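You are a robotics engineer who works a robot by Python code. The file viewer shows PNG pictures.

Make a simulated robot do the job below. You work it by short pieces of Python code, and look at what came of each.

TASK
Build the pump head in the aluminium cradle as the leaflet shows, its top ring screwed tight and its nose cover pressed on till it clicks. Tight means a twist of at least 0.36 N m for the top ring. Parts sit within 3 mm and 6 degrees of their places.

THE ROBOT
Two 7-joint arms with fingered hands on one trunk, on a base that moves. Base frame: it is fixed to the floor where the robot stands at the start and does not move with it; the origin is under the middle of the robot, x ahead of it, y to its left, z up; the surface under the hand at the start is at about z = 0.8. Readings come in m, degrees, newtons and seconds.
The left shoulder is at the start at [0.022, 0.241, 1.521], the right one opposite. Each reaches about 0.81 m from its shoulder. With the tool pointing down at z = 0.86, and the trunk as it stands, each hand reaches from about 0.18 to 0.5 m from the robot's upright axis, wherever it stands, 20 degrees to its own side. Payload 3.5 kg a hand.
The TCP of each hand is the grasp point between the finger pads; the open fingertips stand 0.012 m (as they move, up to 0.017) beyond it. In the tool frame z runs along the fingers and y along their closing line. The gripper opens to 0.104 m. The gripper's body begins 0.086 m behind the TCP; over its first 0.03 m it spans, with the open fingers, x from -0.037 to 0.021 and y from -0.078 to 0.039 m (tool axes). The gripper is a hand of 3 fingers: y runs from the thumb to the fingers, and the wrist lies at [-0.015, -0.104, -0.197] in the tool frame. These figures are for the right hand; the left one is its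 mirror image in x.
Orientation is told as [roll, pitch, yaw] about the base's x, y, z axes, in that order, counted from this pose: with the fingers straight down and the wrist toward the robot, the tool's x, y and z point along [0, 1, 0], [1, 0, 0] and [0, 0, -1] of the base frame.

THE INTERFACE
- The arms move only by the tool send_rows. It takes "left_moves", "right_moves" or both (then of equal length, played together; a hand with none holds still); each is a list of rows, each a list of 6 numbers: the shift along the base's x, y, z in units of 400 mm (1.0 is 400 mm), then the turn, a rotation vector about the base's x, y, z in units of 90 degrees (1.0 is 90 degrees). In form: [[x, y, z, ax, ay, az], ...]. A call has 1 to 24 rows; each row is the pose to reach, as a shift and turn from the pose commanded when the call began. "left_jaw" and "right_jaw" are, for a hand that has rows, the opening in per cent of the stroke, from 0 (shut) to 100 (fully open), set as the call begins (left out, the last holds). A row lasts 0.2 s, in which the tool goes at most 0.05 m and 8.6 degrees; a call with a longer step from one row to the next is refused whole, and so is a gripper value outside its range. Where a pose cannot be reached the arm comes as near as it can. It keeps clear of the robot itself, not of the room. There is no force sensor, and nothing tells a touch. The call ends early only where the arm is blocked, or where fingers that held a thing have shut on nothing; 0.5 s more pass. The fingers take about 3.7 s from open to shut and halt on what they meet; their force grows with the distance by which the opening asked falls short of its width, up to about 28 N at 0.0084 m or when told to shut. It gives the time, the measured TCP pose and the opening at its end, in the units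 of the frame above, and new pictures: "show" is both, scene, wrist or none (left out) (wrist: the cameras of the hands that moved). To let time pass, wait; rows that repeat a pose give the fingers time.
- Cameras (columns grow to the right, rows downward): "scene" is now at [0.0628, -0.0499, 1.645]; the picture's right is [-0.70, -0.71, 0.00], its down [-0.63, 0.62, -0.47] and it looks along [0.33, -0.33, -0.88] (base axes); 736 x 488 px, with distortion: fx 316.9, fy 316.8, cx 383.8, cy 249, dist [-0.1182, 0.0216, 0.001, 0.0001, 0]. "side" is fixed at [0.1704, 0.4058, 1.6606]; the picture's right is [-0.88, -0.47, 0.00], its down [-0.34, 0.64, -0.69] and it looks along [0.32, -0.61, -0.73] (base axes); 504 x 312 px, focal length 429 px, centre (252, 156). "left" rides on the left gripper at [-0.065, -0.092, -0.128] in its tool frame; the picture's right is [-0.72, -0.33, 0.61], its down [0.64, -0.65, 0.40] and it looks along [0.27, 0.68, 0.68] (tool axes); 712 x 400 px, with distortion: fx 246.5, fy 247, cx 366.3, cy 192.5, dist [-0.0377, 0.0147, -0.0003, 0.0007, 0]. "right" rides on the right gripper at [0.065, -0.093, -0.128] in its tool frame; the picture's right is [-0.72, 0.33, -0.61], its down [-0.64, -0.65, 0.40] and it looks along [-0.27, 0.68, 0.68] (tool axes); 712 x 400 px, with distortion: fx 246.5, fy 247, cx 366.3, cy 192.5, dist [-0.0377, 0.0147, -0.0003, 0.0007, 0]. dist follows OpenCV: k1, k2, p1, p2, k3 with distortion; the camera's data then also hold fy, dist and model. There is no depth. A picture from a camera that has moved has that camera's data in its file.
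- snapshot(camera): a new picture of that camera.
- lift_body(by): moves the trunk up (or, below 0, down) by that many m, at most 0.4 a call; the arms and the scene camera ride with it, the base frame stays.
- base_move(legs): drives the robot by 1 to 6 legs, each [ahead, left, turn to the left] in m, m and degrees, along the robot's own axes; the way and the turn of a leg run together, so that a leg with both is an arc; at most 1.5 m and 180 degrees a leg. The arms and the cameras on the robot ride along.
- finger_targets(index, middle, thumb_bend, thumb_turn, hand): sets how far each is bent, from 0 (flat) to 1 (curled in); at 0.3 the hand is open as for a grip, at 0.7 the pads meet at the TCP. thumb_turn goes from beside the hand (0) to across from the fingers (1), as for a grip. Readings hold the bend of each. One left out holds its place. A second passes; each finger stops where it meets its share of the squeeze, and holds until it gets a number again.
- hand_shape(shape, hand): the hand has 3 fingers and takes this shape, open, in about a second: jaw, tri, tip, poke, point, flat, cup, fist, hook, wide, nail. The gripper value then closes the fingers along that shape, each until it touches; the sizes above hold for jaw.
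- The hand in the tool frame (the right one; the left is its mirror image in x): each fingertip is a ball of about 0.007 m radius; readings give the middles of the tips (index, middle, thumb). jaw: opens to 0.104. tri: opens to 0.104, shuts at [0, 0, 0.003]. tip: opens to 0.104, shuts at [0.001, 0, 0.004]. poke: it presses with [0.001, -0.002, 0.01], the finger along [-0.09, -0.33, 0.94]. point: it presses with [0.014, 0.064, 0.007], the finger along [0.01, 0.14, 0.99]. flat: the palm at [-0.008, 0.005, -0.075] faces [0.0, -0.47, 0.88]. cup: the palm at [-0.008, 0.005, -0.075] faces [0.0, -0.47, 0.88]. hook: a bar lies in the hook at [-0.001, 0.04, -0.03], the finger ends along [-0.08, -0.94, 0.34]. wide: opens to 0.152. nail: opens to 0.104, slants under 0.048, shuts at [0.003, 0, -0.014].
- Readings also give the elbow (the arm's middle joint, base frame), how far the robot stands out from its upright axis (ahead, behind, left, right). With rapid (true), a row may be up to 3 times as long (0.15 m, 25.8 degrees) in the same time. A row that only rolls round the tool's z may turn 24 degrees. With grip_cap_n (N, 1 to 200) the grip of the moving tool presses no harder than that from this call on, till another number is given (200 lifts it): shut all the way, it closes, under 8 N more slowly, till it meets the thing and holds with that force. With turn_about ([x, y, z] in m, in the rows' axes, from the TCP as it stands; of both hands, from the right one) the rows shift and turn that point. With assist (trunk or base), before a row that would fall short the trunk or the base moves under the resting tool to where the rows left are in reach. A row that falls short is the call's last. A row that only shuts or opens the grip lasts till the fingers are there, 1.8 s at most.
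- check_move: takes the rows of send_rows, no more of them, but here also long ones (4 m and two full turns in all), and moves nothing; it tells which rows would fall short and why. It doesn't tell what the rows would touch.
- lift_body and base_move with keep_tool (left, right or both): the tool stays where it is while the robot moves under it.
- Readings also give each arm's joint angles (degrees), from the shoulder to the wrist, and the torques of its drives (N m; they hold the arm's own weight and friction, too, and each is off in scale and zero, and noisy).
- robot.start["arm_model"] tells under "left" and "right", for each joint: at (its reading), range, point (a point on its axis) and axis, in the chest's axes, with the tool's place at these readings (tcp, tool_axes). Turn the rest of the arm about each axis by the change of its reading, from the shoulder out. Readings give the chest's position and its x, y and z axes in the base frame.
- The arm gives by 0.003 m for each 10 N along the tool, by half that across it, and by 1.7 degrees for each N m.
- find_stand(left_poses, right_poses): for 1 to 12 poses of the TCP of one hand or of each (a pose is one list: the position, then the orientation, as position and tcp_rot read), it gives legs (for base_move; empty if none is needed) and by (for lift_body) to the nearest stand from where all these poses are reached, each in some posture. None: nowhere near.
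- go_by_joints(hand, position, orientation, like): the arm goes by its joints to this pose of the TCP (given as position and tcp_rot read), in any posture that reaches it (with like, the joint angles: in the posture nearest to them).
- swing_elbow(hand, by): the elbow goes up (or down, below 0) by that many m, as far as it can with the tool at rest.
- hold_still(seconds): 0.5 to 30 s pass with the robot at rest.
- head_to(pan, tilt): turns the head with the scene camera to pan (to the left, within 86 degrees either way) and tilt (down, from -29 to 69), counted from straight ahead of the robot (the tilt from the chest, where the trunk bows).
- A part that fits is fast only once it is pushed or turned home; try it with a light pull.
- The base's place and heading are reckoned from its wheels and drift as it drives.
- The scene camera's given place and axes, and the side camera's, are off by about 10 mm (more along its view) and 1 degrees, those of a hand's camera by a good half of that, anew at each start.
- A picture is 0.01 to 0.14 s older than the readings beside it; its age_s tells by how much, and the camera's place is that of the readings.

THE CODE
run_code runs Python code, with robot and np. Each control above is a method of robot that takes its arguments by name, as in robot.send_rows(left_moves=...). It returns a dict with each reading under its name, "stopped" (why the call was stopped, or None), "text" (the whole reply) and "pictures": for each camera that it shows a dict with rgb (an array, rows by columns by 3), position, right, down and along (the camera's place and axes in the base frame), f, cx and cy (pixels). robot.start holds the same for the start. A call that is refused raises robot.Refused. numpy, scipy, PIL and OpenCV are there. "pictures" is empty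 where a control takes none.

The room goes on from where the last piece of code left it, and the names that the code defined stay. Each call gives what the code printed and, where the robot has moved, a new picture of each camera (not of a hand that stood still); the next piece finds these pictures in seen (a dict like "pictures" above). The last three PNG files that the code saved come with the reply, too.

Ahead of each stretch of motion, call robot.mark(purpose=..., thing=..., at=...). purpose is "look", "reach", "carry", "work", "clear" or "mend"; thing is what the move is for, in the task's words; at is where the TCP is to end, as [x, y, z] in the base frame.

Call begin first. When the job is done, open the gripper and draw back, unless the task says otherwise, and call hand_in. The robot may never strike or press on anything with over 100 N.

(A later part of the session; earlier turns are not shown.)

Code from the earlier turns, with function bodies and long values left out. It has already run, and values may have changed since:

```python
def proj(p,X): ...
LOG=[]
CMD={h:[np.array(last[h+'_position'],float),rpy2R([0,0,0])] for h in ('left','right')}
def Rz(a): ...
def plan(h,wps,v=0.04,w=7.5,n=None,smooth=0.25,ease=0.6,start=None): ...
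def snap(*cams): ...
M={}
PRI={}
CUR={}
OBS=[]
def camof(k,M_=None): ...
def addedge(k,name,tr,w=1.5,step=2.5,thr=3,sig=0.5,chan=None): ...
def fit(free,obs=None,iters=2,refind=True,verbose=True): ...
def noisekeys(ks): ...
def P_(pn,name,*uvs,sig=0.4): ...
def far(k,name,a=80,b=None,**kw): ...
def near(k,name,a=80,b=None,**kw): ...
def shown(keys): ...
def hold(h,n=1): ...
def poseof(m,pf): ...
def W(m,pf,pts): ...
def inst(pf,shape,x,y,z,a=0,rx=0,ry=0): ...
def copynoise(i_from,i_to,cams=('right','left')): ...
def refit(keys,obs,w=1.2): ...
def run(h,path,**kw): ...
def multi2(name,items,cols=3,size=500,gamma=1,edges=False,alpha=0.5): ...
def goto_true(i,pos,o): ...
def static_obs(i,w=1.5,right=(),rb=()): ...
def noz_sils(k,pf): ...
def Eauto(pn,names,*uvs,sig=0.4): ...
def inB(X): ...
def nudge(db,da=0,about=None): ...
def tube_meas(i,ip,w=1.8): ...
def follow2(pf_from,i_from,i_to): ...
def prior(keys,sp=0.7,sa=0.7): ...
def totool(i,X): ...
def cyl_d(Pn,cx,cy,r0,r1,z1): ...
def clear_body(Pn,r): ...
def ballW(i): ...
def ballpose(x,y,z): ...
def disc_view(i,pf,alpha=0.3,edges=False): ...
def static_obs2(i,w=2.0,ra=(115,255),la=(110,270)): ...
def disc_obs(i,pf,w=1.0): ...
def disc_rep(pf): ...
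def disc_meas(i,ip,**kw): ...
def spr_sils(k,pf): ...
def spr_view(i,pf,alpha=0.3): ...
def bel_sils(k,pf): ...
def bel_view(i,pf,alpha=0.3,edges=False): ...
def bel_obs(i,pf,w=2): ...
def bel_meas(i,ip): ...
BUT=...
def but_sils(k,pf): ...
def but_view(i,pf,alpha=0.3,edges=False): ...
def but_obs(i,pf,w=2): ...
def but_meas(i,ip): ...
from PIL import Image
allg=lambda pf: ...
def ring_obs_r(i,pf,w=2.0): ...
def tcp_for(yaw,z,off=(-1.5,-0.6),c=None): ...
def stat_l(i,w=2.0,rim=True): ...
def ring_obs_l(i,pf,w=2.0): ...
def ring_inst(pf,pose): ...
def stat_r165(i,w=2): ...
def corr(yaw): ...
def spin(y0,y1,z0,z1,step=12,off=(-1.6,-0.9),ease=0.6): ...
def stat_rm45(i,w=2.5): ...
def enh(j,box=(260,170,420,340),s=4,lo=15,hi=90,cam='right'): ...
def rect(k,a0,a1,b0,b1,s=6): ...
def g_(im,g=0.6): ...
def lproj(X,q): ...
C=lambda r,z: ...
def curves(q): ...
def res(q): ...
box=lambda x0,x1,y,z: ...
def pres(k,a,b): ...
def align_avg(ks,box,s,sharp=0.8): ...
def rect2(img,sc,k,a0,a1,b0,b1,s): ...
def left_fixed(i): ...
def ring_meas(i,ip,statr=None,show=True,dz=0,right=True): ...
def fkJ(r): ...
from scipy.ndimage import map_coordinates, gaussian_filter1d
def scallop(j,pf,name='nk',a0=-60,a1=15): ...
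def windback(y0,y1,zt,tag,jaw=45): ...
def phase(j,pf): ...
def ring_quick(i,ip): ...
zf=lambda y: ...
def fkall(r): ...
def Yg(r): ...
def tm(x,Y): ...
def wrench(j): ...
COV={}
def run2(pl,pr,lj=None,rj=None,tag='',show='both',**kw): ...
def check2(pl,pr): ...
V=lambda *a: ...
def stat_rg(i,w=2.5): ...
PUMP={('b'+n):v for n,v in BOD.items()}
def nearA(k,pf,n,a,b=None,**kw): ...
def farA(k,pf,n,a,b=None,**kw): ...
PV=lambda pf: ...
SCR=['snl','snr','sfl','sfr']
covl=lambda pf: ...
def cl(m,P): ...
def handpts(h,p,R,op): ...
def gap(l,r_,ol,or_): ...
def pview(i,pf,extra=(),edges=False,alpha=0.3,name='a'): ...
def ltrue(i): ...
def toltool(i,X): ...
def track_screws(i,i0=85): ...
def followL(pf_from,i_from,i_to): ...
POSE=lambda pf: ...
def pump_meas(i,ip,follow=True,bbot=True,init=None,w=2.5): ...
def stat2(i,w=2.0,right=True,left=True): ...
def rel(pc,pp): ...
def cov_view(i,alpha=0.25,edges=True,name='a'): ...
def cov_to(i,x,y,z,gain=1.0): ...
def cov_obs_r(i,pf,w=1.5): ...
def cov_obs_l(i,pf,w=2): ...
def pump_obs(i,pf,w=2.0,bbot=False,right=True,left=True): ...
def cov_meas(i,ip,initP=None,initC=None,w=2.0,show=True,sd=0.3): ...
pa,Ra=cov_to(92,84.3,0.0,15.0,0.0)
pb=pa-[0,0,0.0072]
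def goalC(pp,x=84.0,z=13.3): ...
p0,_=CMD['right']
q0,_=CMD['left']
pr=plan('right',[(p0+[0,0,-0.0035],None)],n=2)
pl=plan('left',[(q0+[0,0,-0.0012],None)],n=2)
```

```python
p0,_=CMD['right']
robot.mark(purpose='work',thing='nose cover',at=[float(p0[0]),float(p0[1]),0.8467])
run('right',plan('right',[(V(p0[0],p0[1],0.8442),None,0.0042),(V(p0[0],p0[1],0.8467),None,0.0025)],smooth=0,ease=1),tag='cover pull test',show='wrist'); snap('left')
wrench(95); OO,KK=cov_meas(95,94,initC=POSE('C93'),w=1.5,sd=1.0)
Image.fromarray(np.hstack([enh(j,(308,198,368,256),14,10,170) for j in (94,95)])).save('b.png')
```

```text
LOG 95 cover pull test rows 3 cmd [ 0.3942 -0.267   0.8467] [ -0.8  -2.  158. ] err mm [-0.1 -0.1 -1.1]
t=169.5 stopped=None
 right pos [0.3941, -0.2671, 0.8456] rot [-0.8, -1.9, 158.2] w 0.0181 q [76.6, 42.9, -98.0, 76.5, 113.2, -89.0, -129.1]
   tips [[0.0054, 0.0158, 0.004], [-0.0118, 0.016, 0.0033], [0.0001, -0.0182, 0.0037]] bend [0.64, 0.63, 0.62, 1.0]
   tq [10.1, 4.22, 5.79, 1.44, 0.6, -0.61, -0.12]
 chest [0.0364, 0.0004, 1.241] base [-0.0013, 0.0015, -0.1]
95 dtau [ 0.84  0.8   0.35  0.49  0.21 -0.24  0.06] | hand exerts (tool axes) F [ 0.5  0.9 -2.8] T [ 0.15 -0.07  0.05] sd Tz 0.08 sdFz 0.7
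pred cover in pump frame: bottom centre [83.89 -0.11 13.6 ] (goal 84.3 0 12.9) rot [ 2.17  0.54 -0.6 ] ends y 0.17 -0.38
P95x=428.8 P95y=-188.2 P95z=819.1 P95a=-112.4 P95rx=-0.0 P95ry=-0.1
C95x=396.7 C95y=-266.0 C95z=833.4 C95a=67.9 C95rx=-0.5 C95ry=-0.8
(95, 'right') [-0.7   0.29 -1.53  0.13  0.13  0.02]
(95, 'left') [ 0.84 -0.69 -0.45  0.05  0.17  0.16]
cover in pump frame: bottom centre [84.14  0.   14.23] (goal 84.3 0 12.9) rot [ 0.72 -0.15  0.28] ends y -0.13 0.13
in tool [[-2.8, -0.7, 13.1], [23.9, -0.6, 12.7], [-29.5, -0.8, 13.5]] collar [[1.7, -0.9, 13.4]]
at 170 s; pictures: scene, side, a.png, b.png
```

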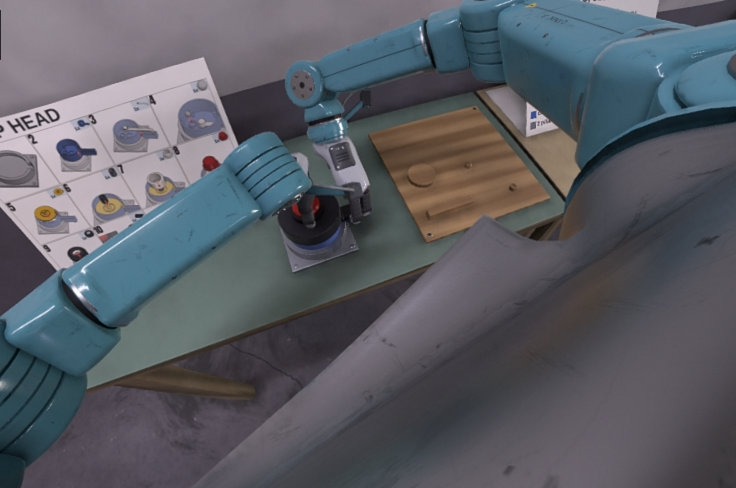

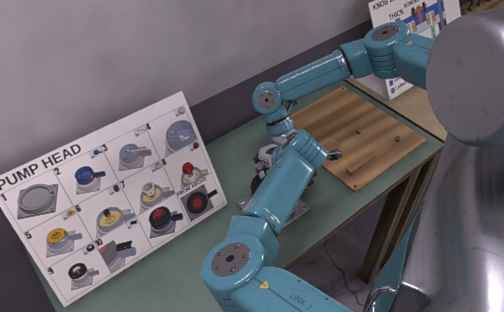

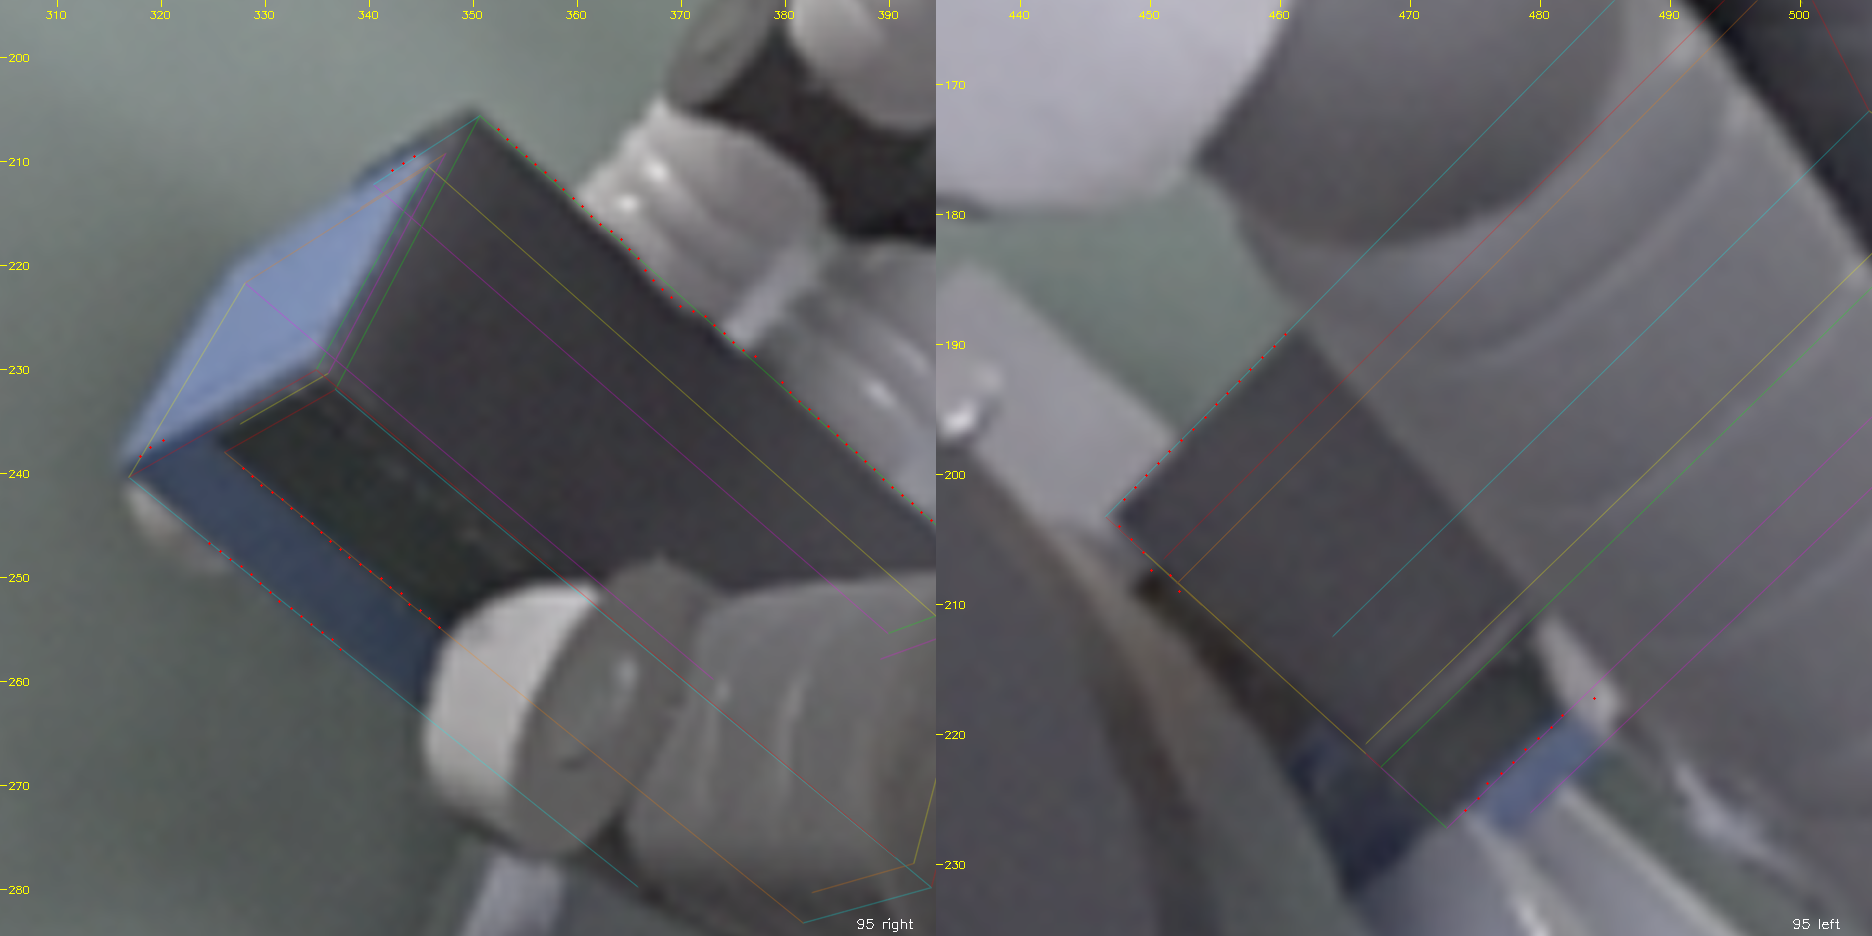

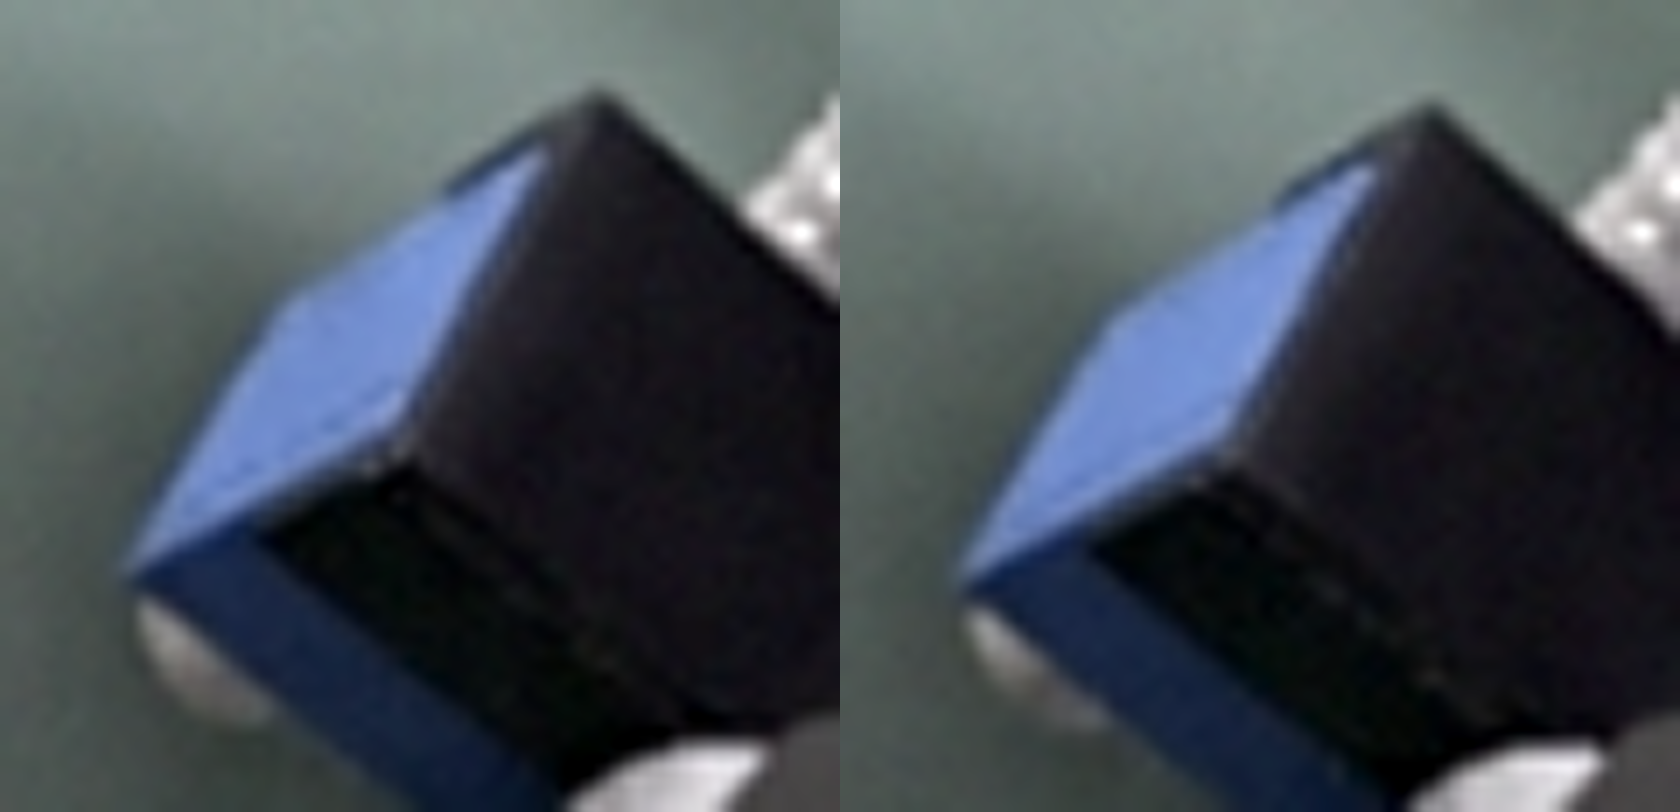

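```python
p0,R0_=CMD['right']
run('right',[(p0+[0,0,0.0014],R0_)],tag='cover pull test 2',show='wrist'); snap('left')
wrench(96)
print(LOG[96][1]['left_position'],LOG[96][1]['left_joint torques'])
Image.fromarray(np.hstack([enh(j,(308,198,368,256),10,10,170) for j in (94,95,96)])).save('b.png')
Image.fromarray(np.hstack([enh(j,(435,180,495,238),10,10,170,'left') for j in (94,95,96)])).save('a.png')
```

```text
LOG 96 cover pull test 2 rows 1 cmd [ 0.3942 -0.267   0.8481] [ -0.8  -2.  158. ] err mm [ 0.6 -1.1 -1.4]
t=172.1 stopped=None
 right pos [0.3948, -0.2681, 0.8467] rot [-0.8, -1.9, 158.2] w 0.018 q [76.6, 43.0, -97.9, 76.4, 113.3, -89.1, -129.2]
   tips [[0.0054, 0.0158, 0.004], [-0.0124, 0.0162, 0.0048], [0.0001, -0.0182, 0.0037]] bend [0.64, 0.63, 0.62, 1.0]
   tq [10.97, 4.21, 6.74, 1.3, 0.75, -0.81, -0.11]
 chest [0.0363, 0.0004, 1.2412] base [-0.0013, 0.0015, -0.1]
96 dtau [ 1.95  0.78  1.28  0.36  0.35 -0.45  0.07] | hand exerts (tool axes) F [ 0.5  0.2 -5.9] T [ 0.09 -0.06  0.03] sd Tz 0.08 sdFz 0.7
[0.4291, -0.1896, 0.8956] [8.38, -3.6, 4.17, 2.14, 0.29, 0.03, -0.04]
at 172 s; pictures: scene, side, b.png, a.png
```

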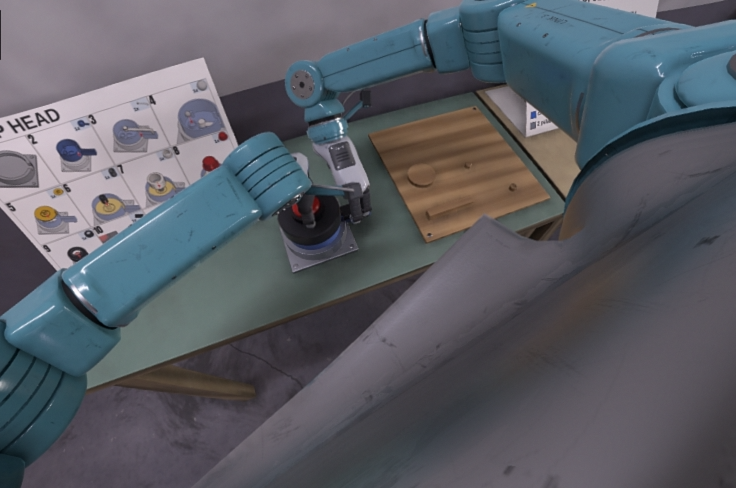

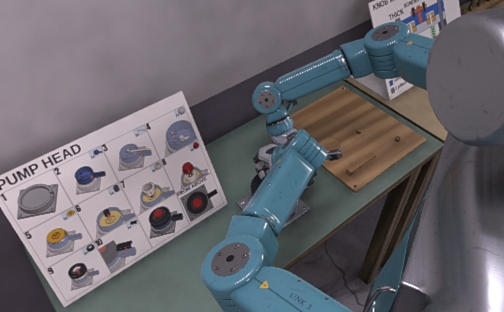

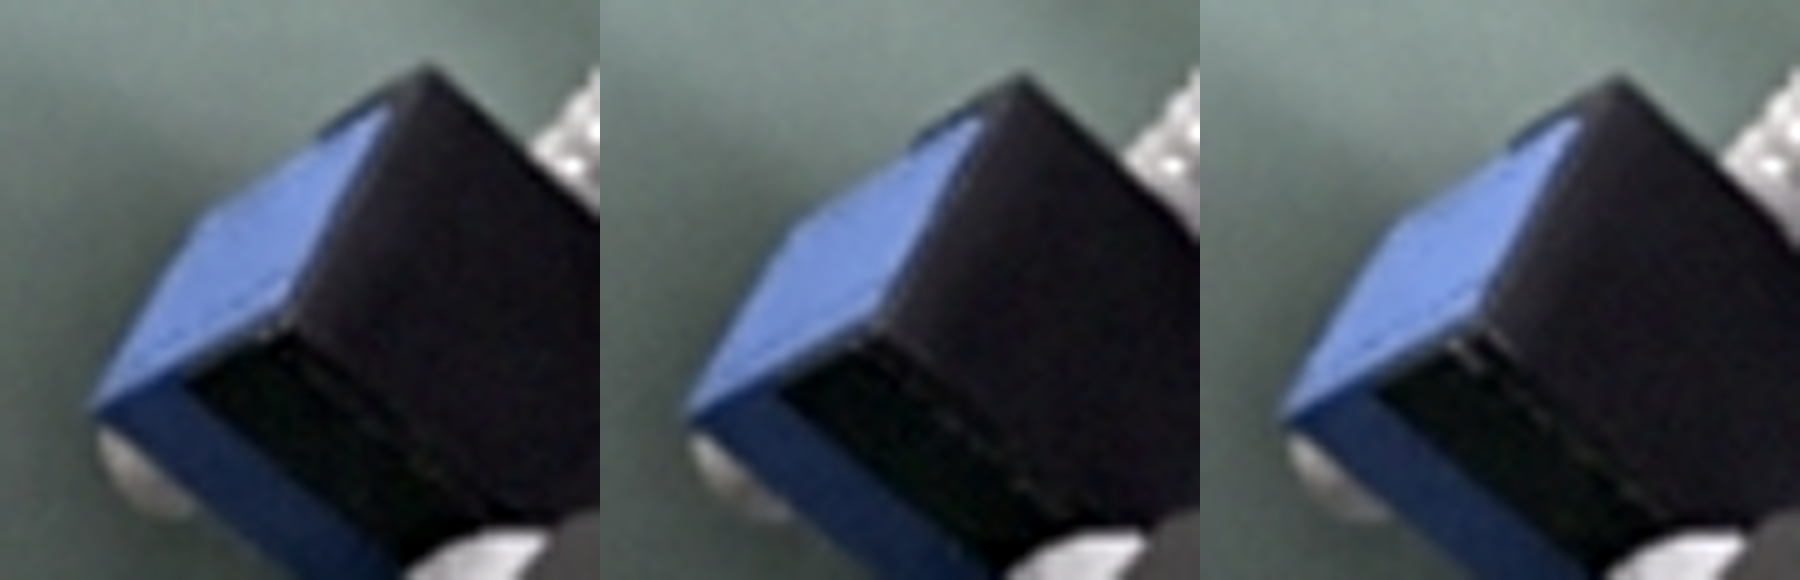

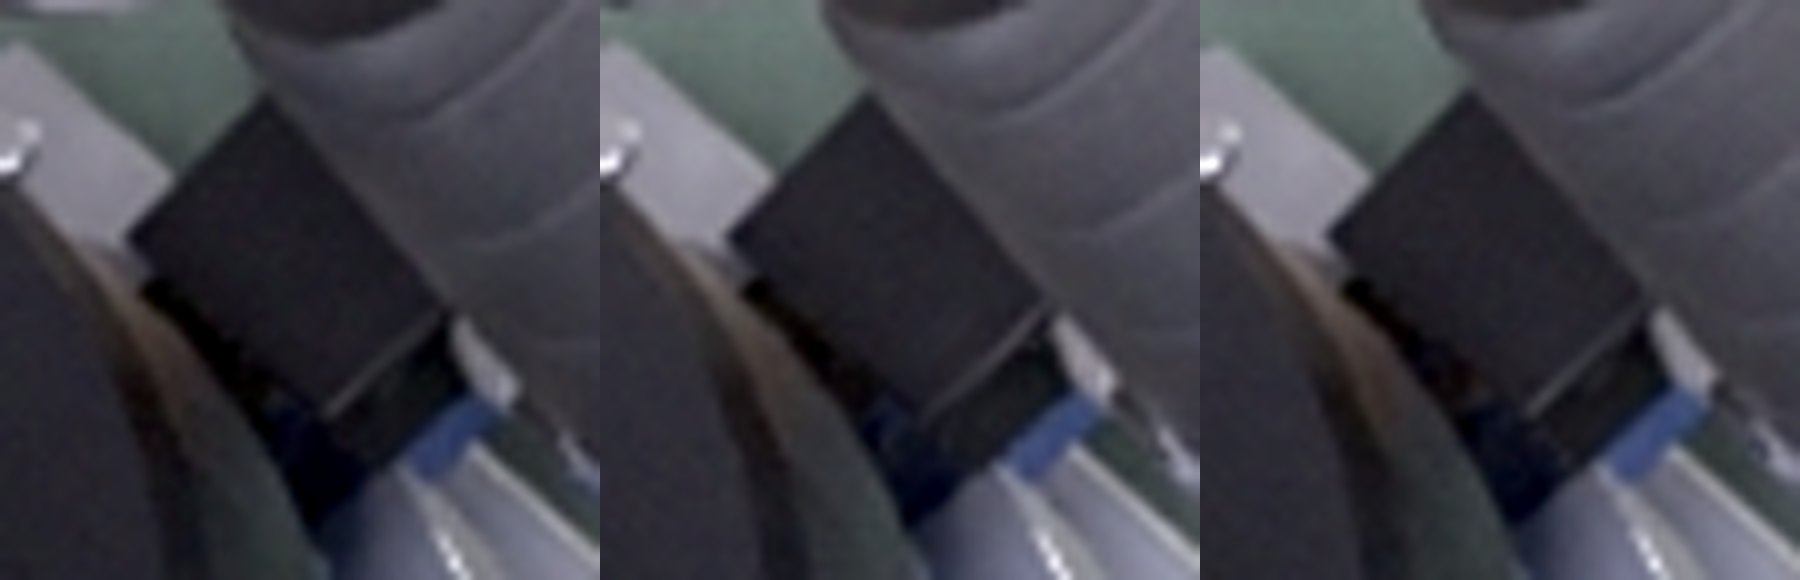

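```python
k=(79,'right'); KP=inst('P79',PUMP,M['G79x'],M['G79y'],819.4,-114.3); pf='P79'; n0=len(OBS)
nearA(k,pf,'bot',60,30,w=2); nearA(k,pf,'nk',60,10,w=2); nearA(k,pf,'co',70,10,w=2); farA(k,pf,'sk',-75,110,w=2); farA(k,pf,'sk',115,-80,w=2)
for n in('bnir','bnil','bnbr','bnol'): addedge(k,pf+n,(0.05,0.7),w=2.5)
PRI['P79rx']=(0,0.3); PRI['P79ry']=(0,0.3); refit(KP,OBS[n0:]); shown(KP)
def body_phase(k,pf,name,a0,a1):
    p=camof(k); im=p['rgb'].astype(float).mean(2); aa=np.arange(a0,a1,0.25); uv=proj(p,CUR[pf+name](M,aa)); tn=np.gradient(uv,axis=0); tn/=np.linalg.norm(tn,axis=1)[:,None]; n=np.c_[tn[:,1],-tn[:,0]]
    ss=np.arange(-3,3.01,0.1); P=uv[:,None]+ss[None,:,None]*n[:,None]; Vv=map_coordinates(im,[P[...,1],P[...,0]],order=3)
    lo,hi=gaussian_filter1d(Vv[:,:6].mean(1),30),gaussian_filter1d(Vv[:,-6:].mean(1),30)
    e=((Vv[:,15:-15]-lo[:,None])/(hi-lo)[:,None]).sum(1)*0.1; e-=np.polyval(np.polyfit(aa,e,2),aa); c=np.mean(e*np.exp(-1j*np.radians(aa)*36))
    return round(float(2*abs(c)),2),round(float(np.degrees(np.angle(c))/36),1)
for j,a0,a1 in((79,-90,-20),(80,-90,-20),(85,10,60),(88,10,60),(89,10,60),(92,10,50)):
    print(j,[body_phase((j,'right'),'P%d'%j,n,a0,a1) for n in('nk','co')])
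```

```text
P79x=428.7 P79y=-188.5 P79z=819.5 P79a=-114.8 P79rx=0.1 P79ry=0.5
79 [(0.35, -1.2), (0.45, -1.5)]
80 [(0.35, -2.1), (0.43, -2.2)]
85 [(0.22, -3.9), (0.26, -0.2)]
88 [(1.24, -4.8), (0.62, 0.1)]
89 [(0.52, -5.0), (0.45, -0.2)]
92 [(4.76, 3.1), (1.53, 1.5)]
at 172 s; pictures: none, as the robot has not moved
```

```python
p0,R0_=CMD['right']; q0,Q0=CMD['left']; out=Rz(-112.5)@V(1,0,0)
pn=V(p0[0],p0[1],0.8455)
pr=[(pn,R0_)]*4+plan('right',[(pn+out*0.006+[0,0,0.022],None,0.014),(pn+out*0.045+[0,0,0.11],158,0.035)],start=(pn,R0_))
pl=[(V(q0[0],q0[1]+0.0005,z),Q0) for z in (0.8962,0.8967,0.8970,0.8976,0.8984,0.8990)]
pl=pl+[pl[-1]]*(len(pr)-len(pl))
print([round(gap(a,b,min(0.104,0.059+0.006*n),min(0.046,0.025+0.006*n))*1000) for n,(a,b) in enumerate(zip(pl,pr))]); check2(pl,pr)
robot.mark(purpose='clear',thing='nose cover',at=[float(x) for x in pr[-1][0]])
run2(pl,pr,lj=100,rj=30,tag='released',show='both');
```

```text
[17, 17, 17, 17, 19, 26, 37, 43, 41, 41]
every row is in reach
left fingertips at the last pose, as now bent (base frame): [[0.453, -0.21, 0.894], [0.461, -0.196, 0.894], [0.398, -0.172, 0.895]]
right fingertips at the last pose, as now bent (base frame): [[0.361, -0.308, 0.952], [0.367, -0.292, 0.952], [0.394, -0.316, 0.953]]
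LOG 97 released left rows 10 cmd [ 0.4289 -0.1911  0.899 ] [  0.    0.  -30.1] err mm [-0.5  1.1 -0.8]
LOG 97 released right rows 10 cmd [ 0.377  -0.3086  0.9555] [  0.   0. 158.] err mm [0.6 1.  2.1]
t=175.0 stopped=None
 left pos [0.4284, -0.19, 0.8982] rot [0.1, -0.2, -30.1] w 0.0983 q [70.4, -11.2, -90.8, 78.2, 31.2, -71.5, 65.6]
   tips [[-0.0061, 0.0585, 0.0024], [0.0121, 0.059, 0.0034], [-0.0001, -0.0596, 0.0009]] bend [0.3, 0.3, 0.34, 0.97]
   tq [10.69, -4.54, 7.57, 3.0, -0.51, 0.25, 0.07]
 right pos [0.3776, -0.3076, 0.9576] rot [-0.1, 0.2, 158.1] w 0.0456 q [88.2, 56.3, -94.9, 93.0, 116.5, -98.5, -121.5]
   tips [[0.0058, 0.0297, 0.0041], [-0.011, 0.0299, 0.0039], [-0.0005, -0.0316, 0.0032]] bend [0.53, 0.52, 0.53, 1.0]
   tq [8.05, 2.42, 6.46, 0.32, 0.59, -0.27, -0.22]
 chest [0.0374, 0.0004, 1.2403] base [-0.0013, 0.0015, -0.1]
at 175 s; pictures: scene, right, left, side
```

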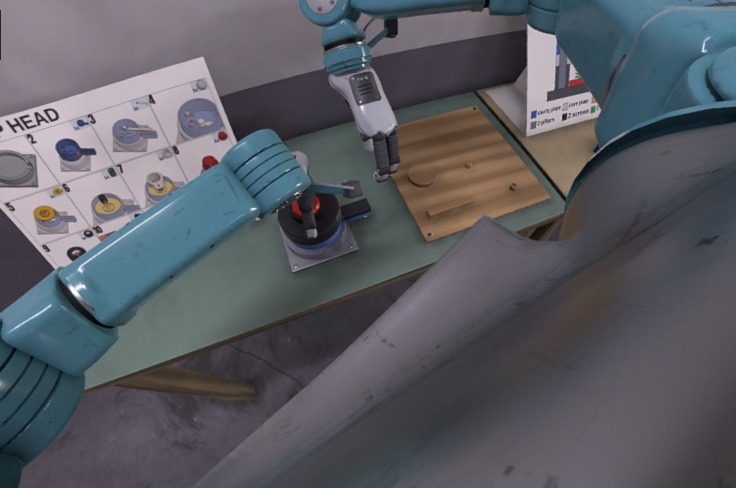

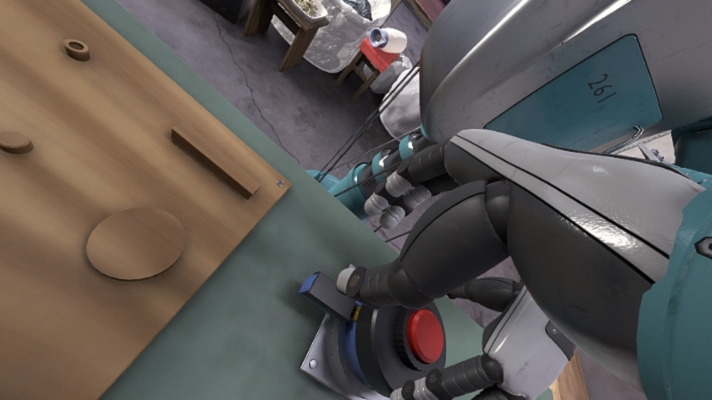

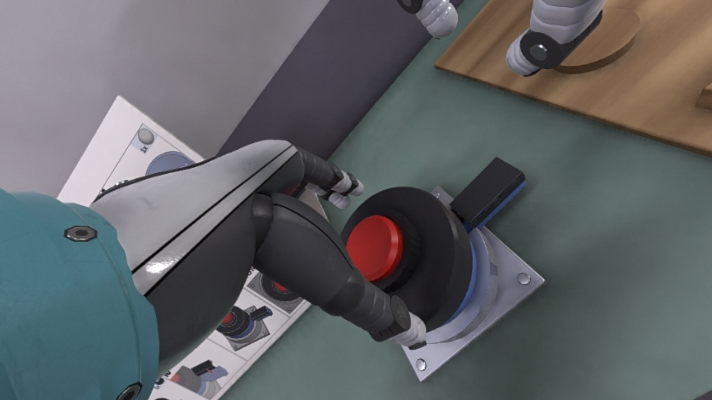

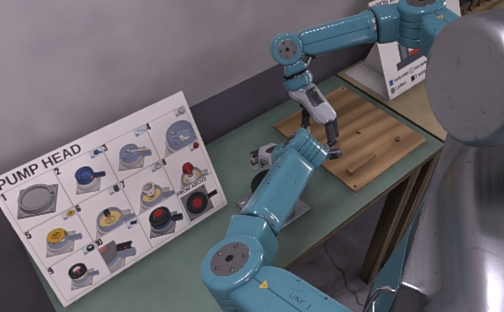

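```python
q0,Q0=CMD['left']
pl=plan('left',[(q0+[0,0,0.048],None,0.016),(q0+[-0.005,0.115,0.095],-36,0.038)],smooth=0.2)
pr=hold('right',len(pl))
print([p.round(3).tolist() for p,_ in pl]); print([round(gap(a,b,0.104,0.104)*1000) for a,b in zip(pl,pr)]); check2(pl,pr)
robot.mark(purpose='clear',thing='pump head',at=[float(x) for x in pl[-1][0]])
run2(pl,pr,lj=100,rj=66,tag='hands clear',show='both'); snap('side')
i=98; kr,kl=(i,'right'),(i,'left'); NK=noisekeys([kr,kl])
KP=inst('P98',PUMP,*POSE('P95')); KC=inst('C98',COV,*goalC('P95'))
c=V(0.420,-0.21,0.85)
multi2('a',[(kr,c,80,PV('P98')+covl('C98')+['cout'],SCR),(kl,c,70,PV('P98')+covl('C98')+['cout'],SCR)],cols=2,size=930,gamma=0.6,alpha=0.2)
```

```text
[[0.429, -0.191, 0.907], [0.429, -0.191, 0.921], [0.429, -0.191, 0.935], [0.428, -0.18, 0.949], [0.427, -0.156, 0.961], [0.426, -0.125, 0.974], [0.425, -0.094, 0.986], [0.424, -0.076, 0.994]]
[37, 42, 48, 63, 91, 120, 143, 157]
every row is in reach
left fingertips at the last pose, as now bent (base frame): [[0.467, -0.114, 0.99], [0.478, -0.1, 0.989], [0.375, -0.039, 0.992]]
right fingertips at the last pose, as now bent (base frame): [[0.348, -0.303, 0.952], [0.354, -0.287, 0.952], [0.406, -0.32, 0.953]]
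LOG 98 hands clear left rows 8 cmd [ 0.4239 -0.0761  0.994 ] [  0.   0. -36.] err mm [ 0.1  0.6 -1.8]
LOG 98 hands clear right rows 8 cmd [ 0.377  -0.3086  0.9555] [  0.   0. 158.] err mm [0.7 0.6 1.6]
t=177.0 stopped=None
 left pos [0.424, -0.0755, 0.9922] rot [0.1, -0.3, -36.0] w 0.0983 q [78.1, 12.1, -82.1, 109.5, 42.9, -79.8, 59.3]
   tips [[-0.0061, 0.0585, 0.0024], [0.0121, 0.059, 0.0034], [-0.0001, -0.0596, 0.0009]] bend [0.3, 0.3, 0.34, 0.97]
   tq [11.4, -1.22, 8.96, 2.04, -0.41, 0.22, 0.03]
 right pos [0.3777, -0.308, 0.9571] rot [-0.1, 0.1, 158.1] w 0.0972 q [87.9, 56.2, -94.9, 92.6, 116.5, -98.4, -121.8]
   tips [[0.0065, 0.0528, 0.0051], [-0.012, 0.0568, 0.0041], [-0.0006, -0.0579, 0.0019]] bend [0.33, 0.32, 0.33, 0.98]
   tq [8.38, 1.71, 6.12, 0.73, 0.47, -0.34, -0.17]
 chest [0.0367, -0.0002, 1.241] base [-0.0013, 0.0015, -0.1]
at 177 s; pictures: scene, right, left, side, a.png
```

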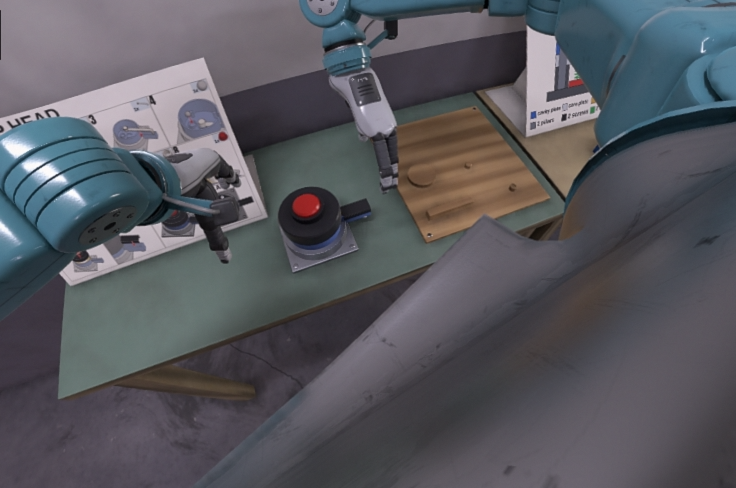

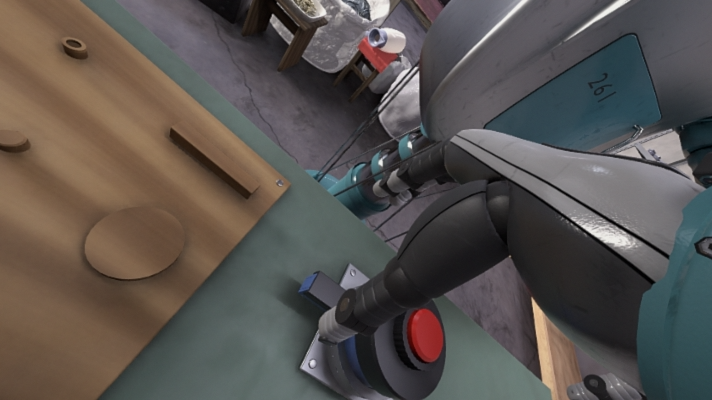

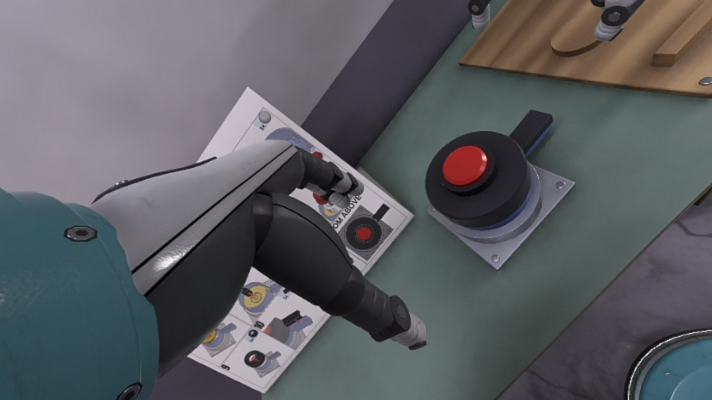

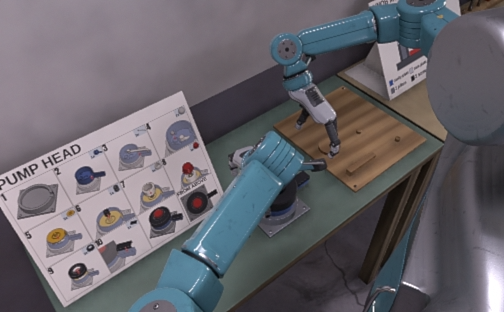

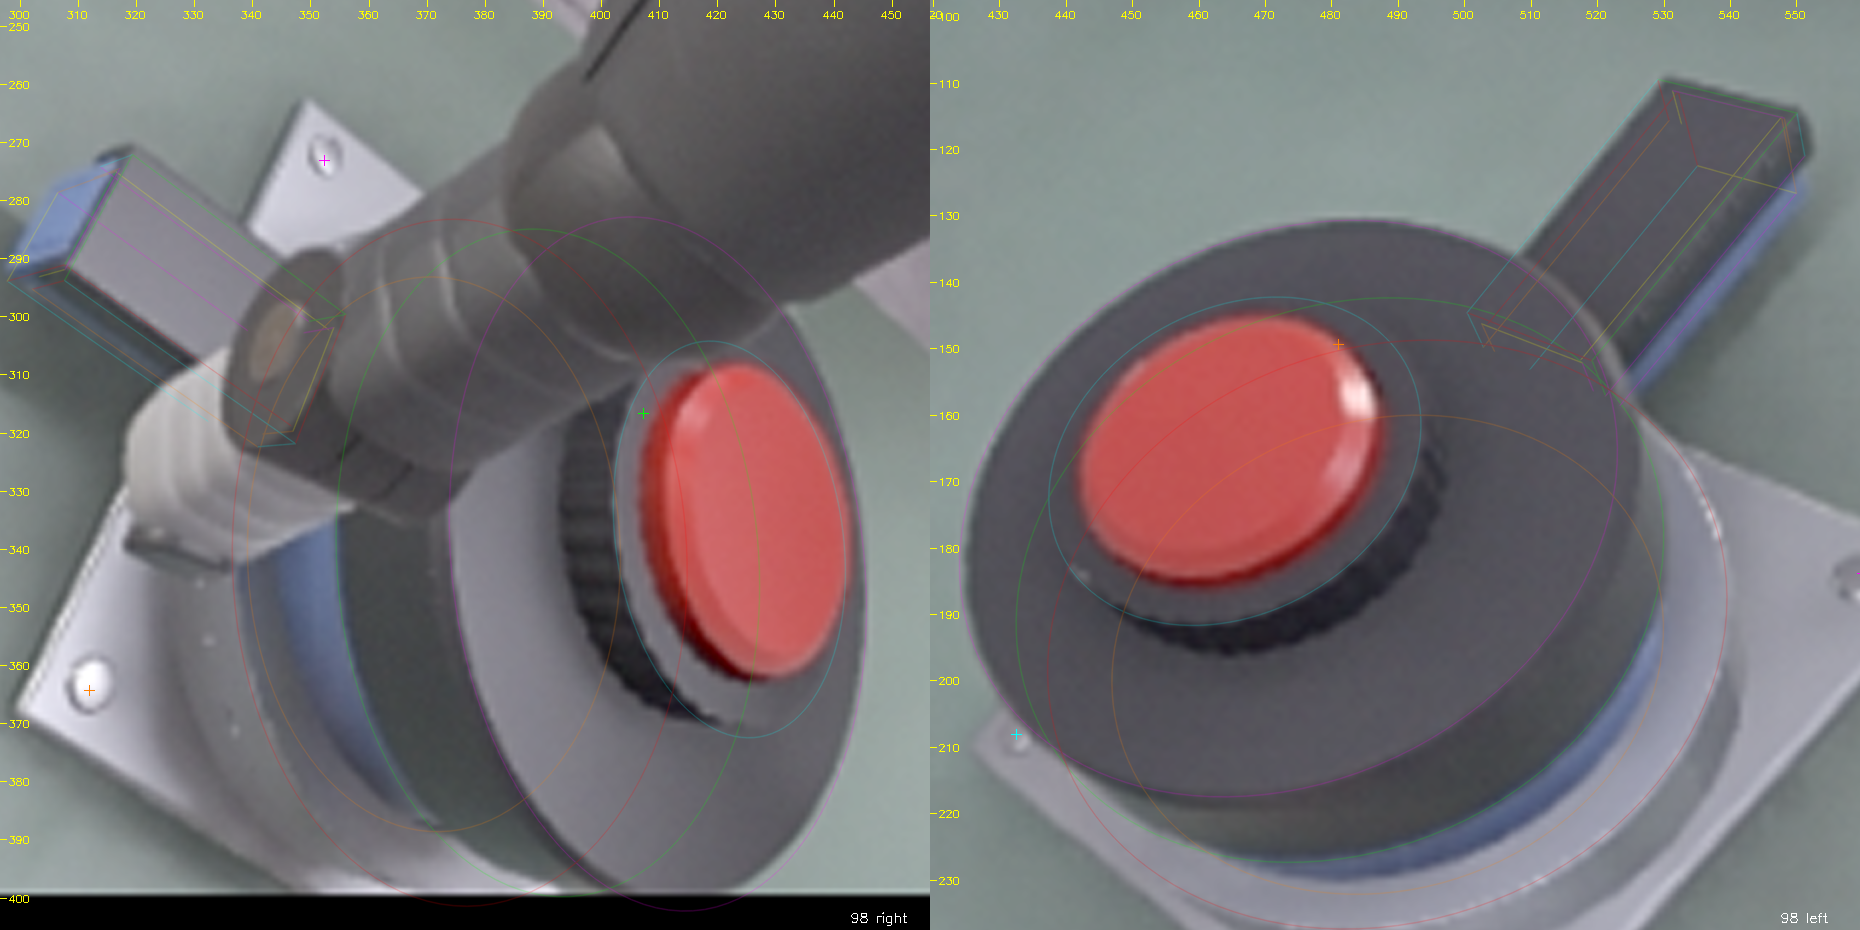

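```python
ks=[(97,'left'),(97,'right'),(98,'left'),(98,'right')]; NK=noisekeys(ks); copynoise(95,97,cams=('left',))
n0=len(OBS); P_('a','sfr',(90,684)); P_('a','snr',(325,156)); P_('a','sfl',(1018,742)); O=OBS[n0:]
O=O+stat2(97,3,right=False); n0=len(OBS)
for k in ks[1:]:
    if k[1]=='left': near(k,'cout',25,95,w=2.5); addedge(k,'plbmy',(0.03,0.97),w=2.5); addedge(k,'plbmx',(0.03,0.97),w=2.5); addedge(k,'pltpx',(0.03,0.3),w=2.5)
    else: addedge(k,'cout',(-65,-10),w=2.5); addedge(k,'plbpx',(0.72,0.97),w=2.5); addedge(k,'plbpy',(0.6,0.97),w=2.5)
O=O+OBS[n0:]; refit(NK,O)
pf='P98'; n0=len(OBS)
for k in ks:
    if k[1]=='left':
        nearA(k,pf,'bot',60,45,w=2.5); nearA(k,pf,'co',10,60,w=2); farA(k,pf,'sk',110,-60,w=2.5); addedge(k,pf+'bnbr',(0.2,0.9),w=2.5,step=1.5)
    else:
        addedge(k,pf+'bot',(55,110),w=2.5); addedge(k,pf+'co',(20,90),w=2); addedge(k,pf+'top',(140,215),w=2)
        for n,tr in(('bneb',(0.1,0.9)),('bnvr',(0.05,0.5))): addedge(k,pf+n,tr,w=2.5,step=1.2)
O2=OBS[n0:]; refit(KP,O2); fit(KP+NK,O+O2,verbose=False); shown(KP)
KC=inst('C98',COV,*goalC('P98')); n0=len(OBS)
for k in ks:
    for n,tr in ((('tm',(0.05,0.7)),('bp',(0.05,0.7)),('em',(0.1,0.9))) if k[1]=='left' else (('tp',(0.05,0.55)),('tm',(0.05,0.55)),('em',(0.1,0.9)))): addedge(k,'C98'+n,tr,w=1.5,step=1.5)
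O3=OBS[n0:]; refit(KC,O3); rel('C98','P98')
KR=[k_ for k_ in inst('R98',BUT,M['P98x'],M['P98y'],M['P98z']+56) if k_[-1]!='a']; n0=len(OBS)
for k in ks:
    near(k,'R98t1',60,60,w=1.5)
    if k!=(97,'left'): far(k,'R98t1',80,80,w=2)
O4=OBS[n0:]; refit(KR,O4); Rp,tp=poseof(M,'P98'); bt=Rp.T@(W(M,'R98',[[0,0,26.8]])[0]*1000-tp); shown(KR)
print('button top in pump frame',bt.round(1),'stands out',round(bt[2]-M['ZR']-M['Gh3'],1),'| cradle',M['cx'],M['cy'],M['ca'])
multi2('a',[((97,'left'),(445,240),100,PV('P98')+covl('C98')+['cout','R98t1'],SCR),((97,'right'),(370,325),78,PV('P98')+covl('C98')+['cout','R98t1'],SCR)],cols=2,size=930,gamma=0.6,alpha=0.2)
multi2('b',[((98,'scene'),c,60,[],[])],cols=1,size=840,gamma=0.7)
```

```text
P98x=428.1 P98y=-189.1 P98z=819.5 P98a=-112.9 P98rx=-0.1 P98ry=0.1
cover in pump frame: bottom centre [84.11  0.31 14.01] (goal 84.3 0 12.9) rot [1.02 1.84 0.64] ends y 0.0 0.62
R98x=427.7 R98y=-187.6 R98z=876.4 R98rx=1.3 R98ry=-0.3
button top in pump frame [-0.5 -0.9 83.7] stands out 7.5 | cradle 428.3036228024028 -188.721774449356 -112.85218752419593
at 177 s; pictures: a.png, b.png
```

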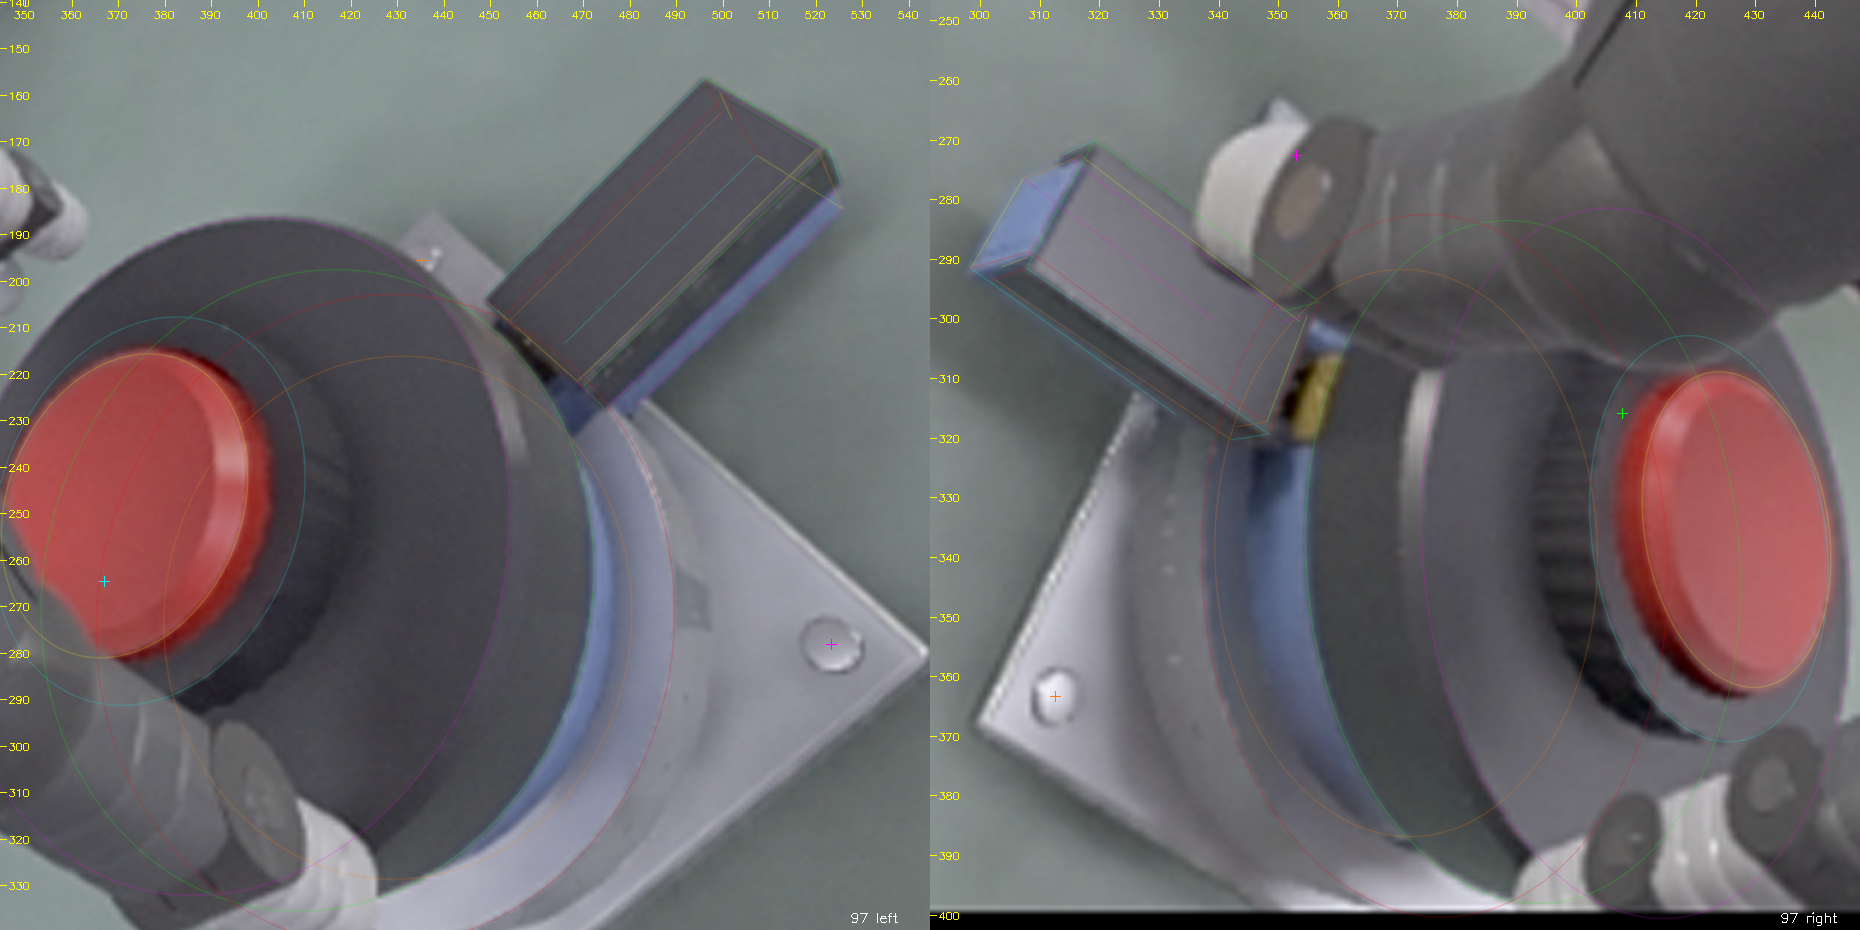

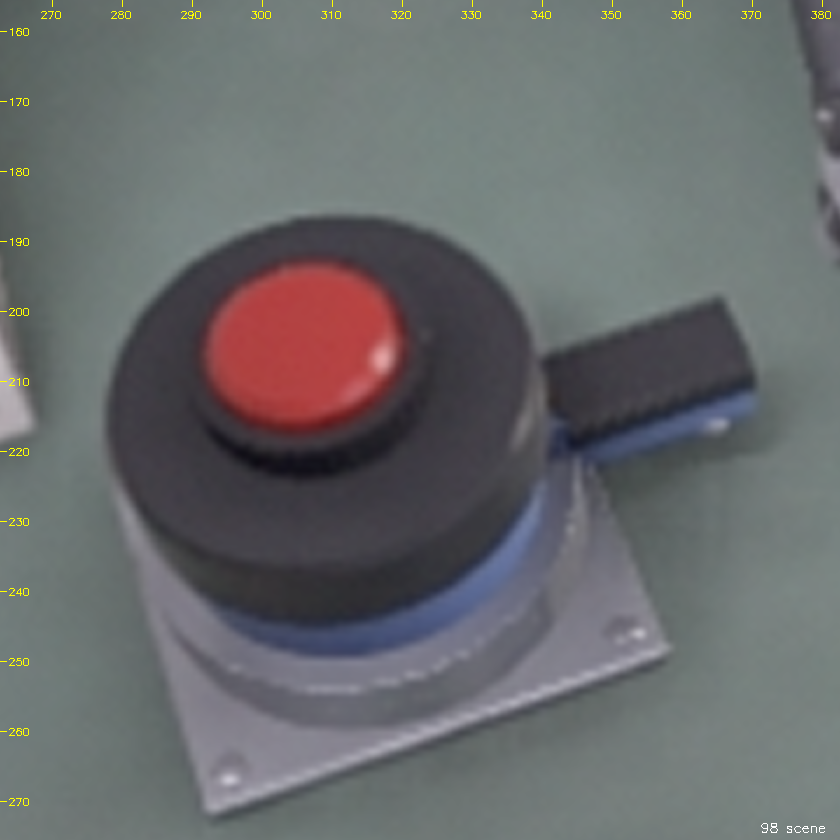

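Request:
hand_in()

```text
Handed in.
```

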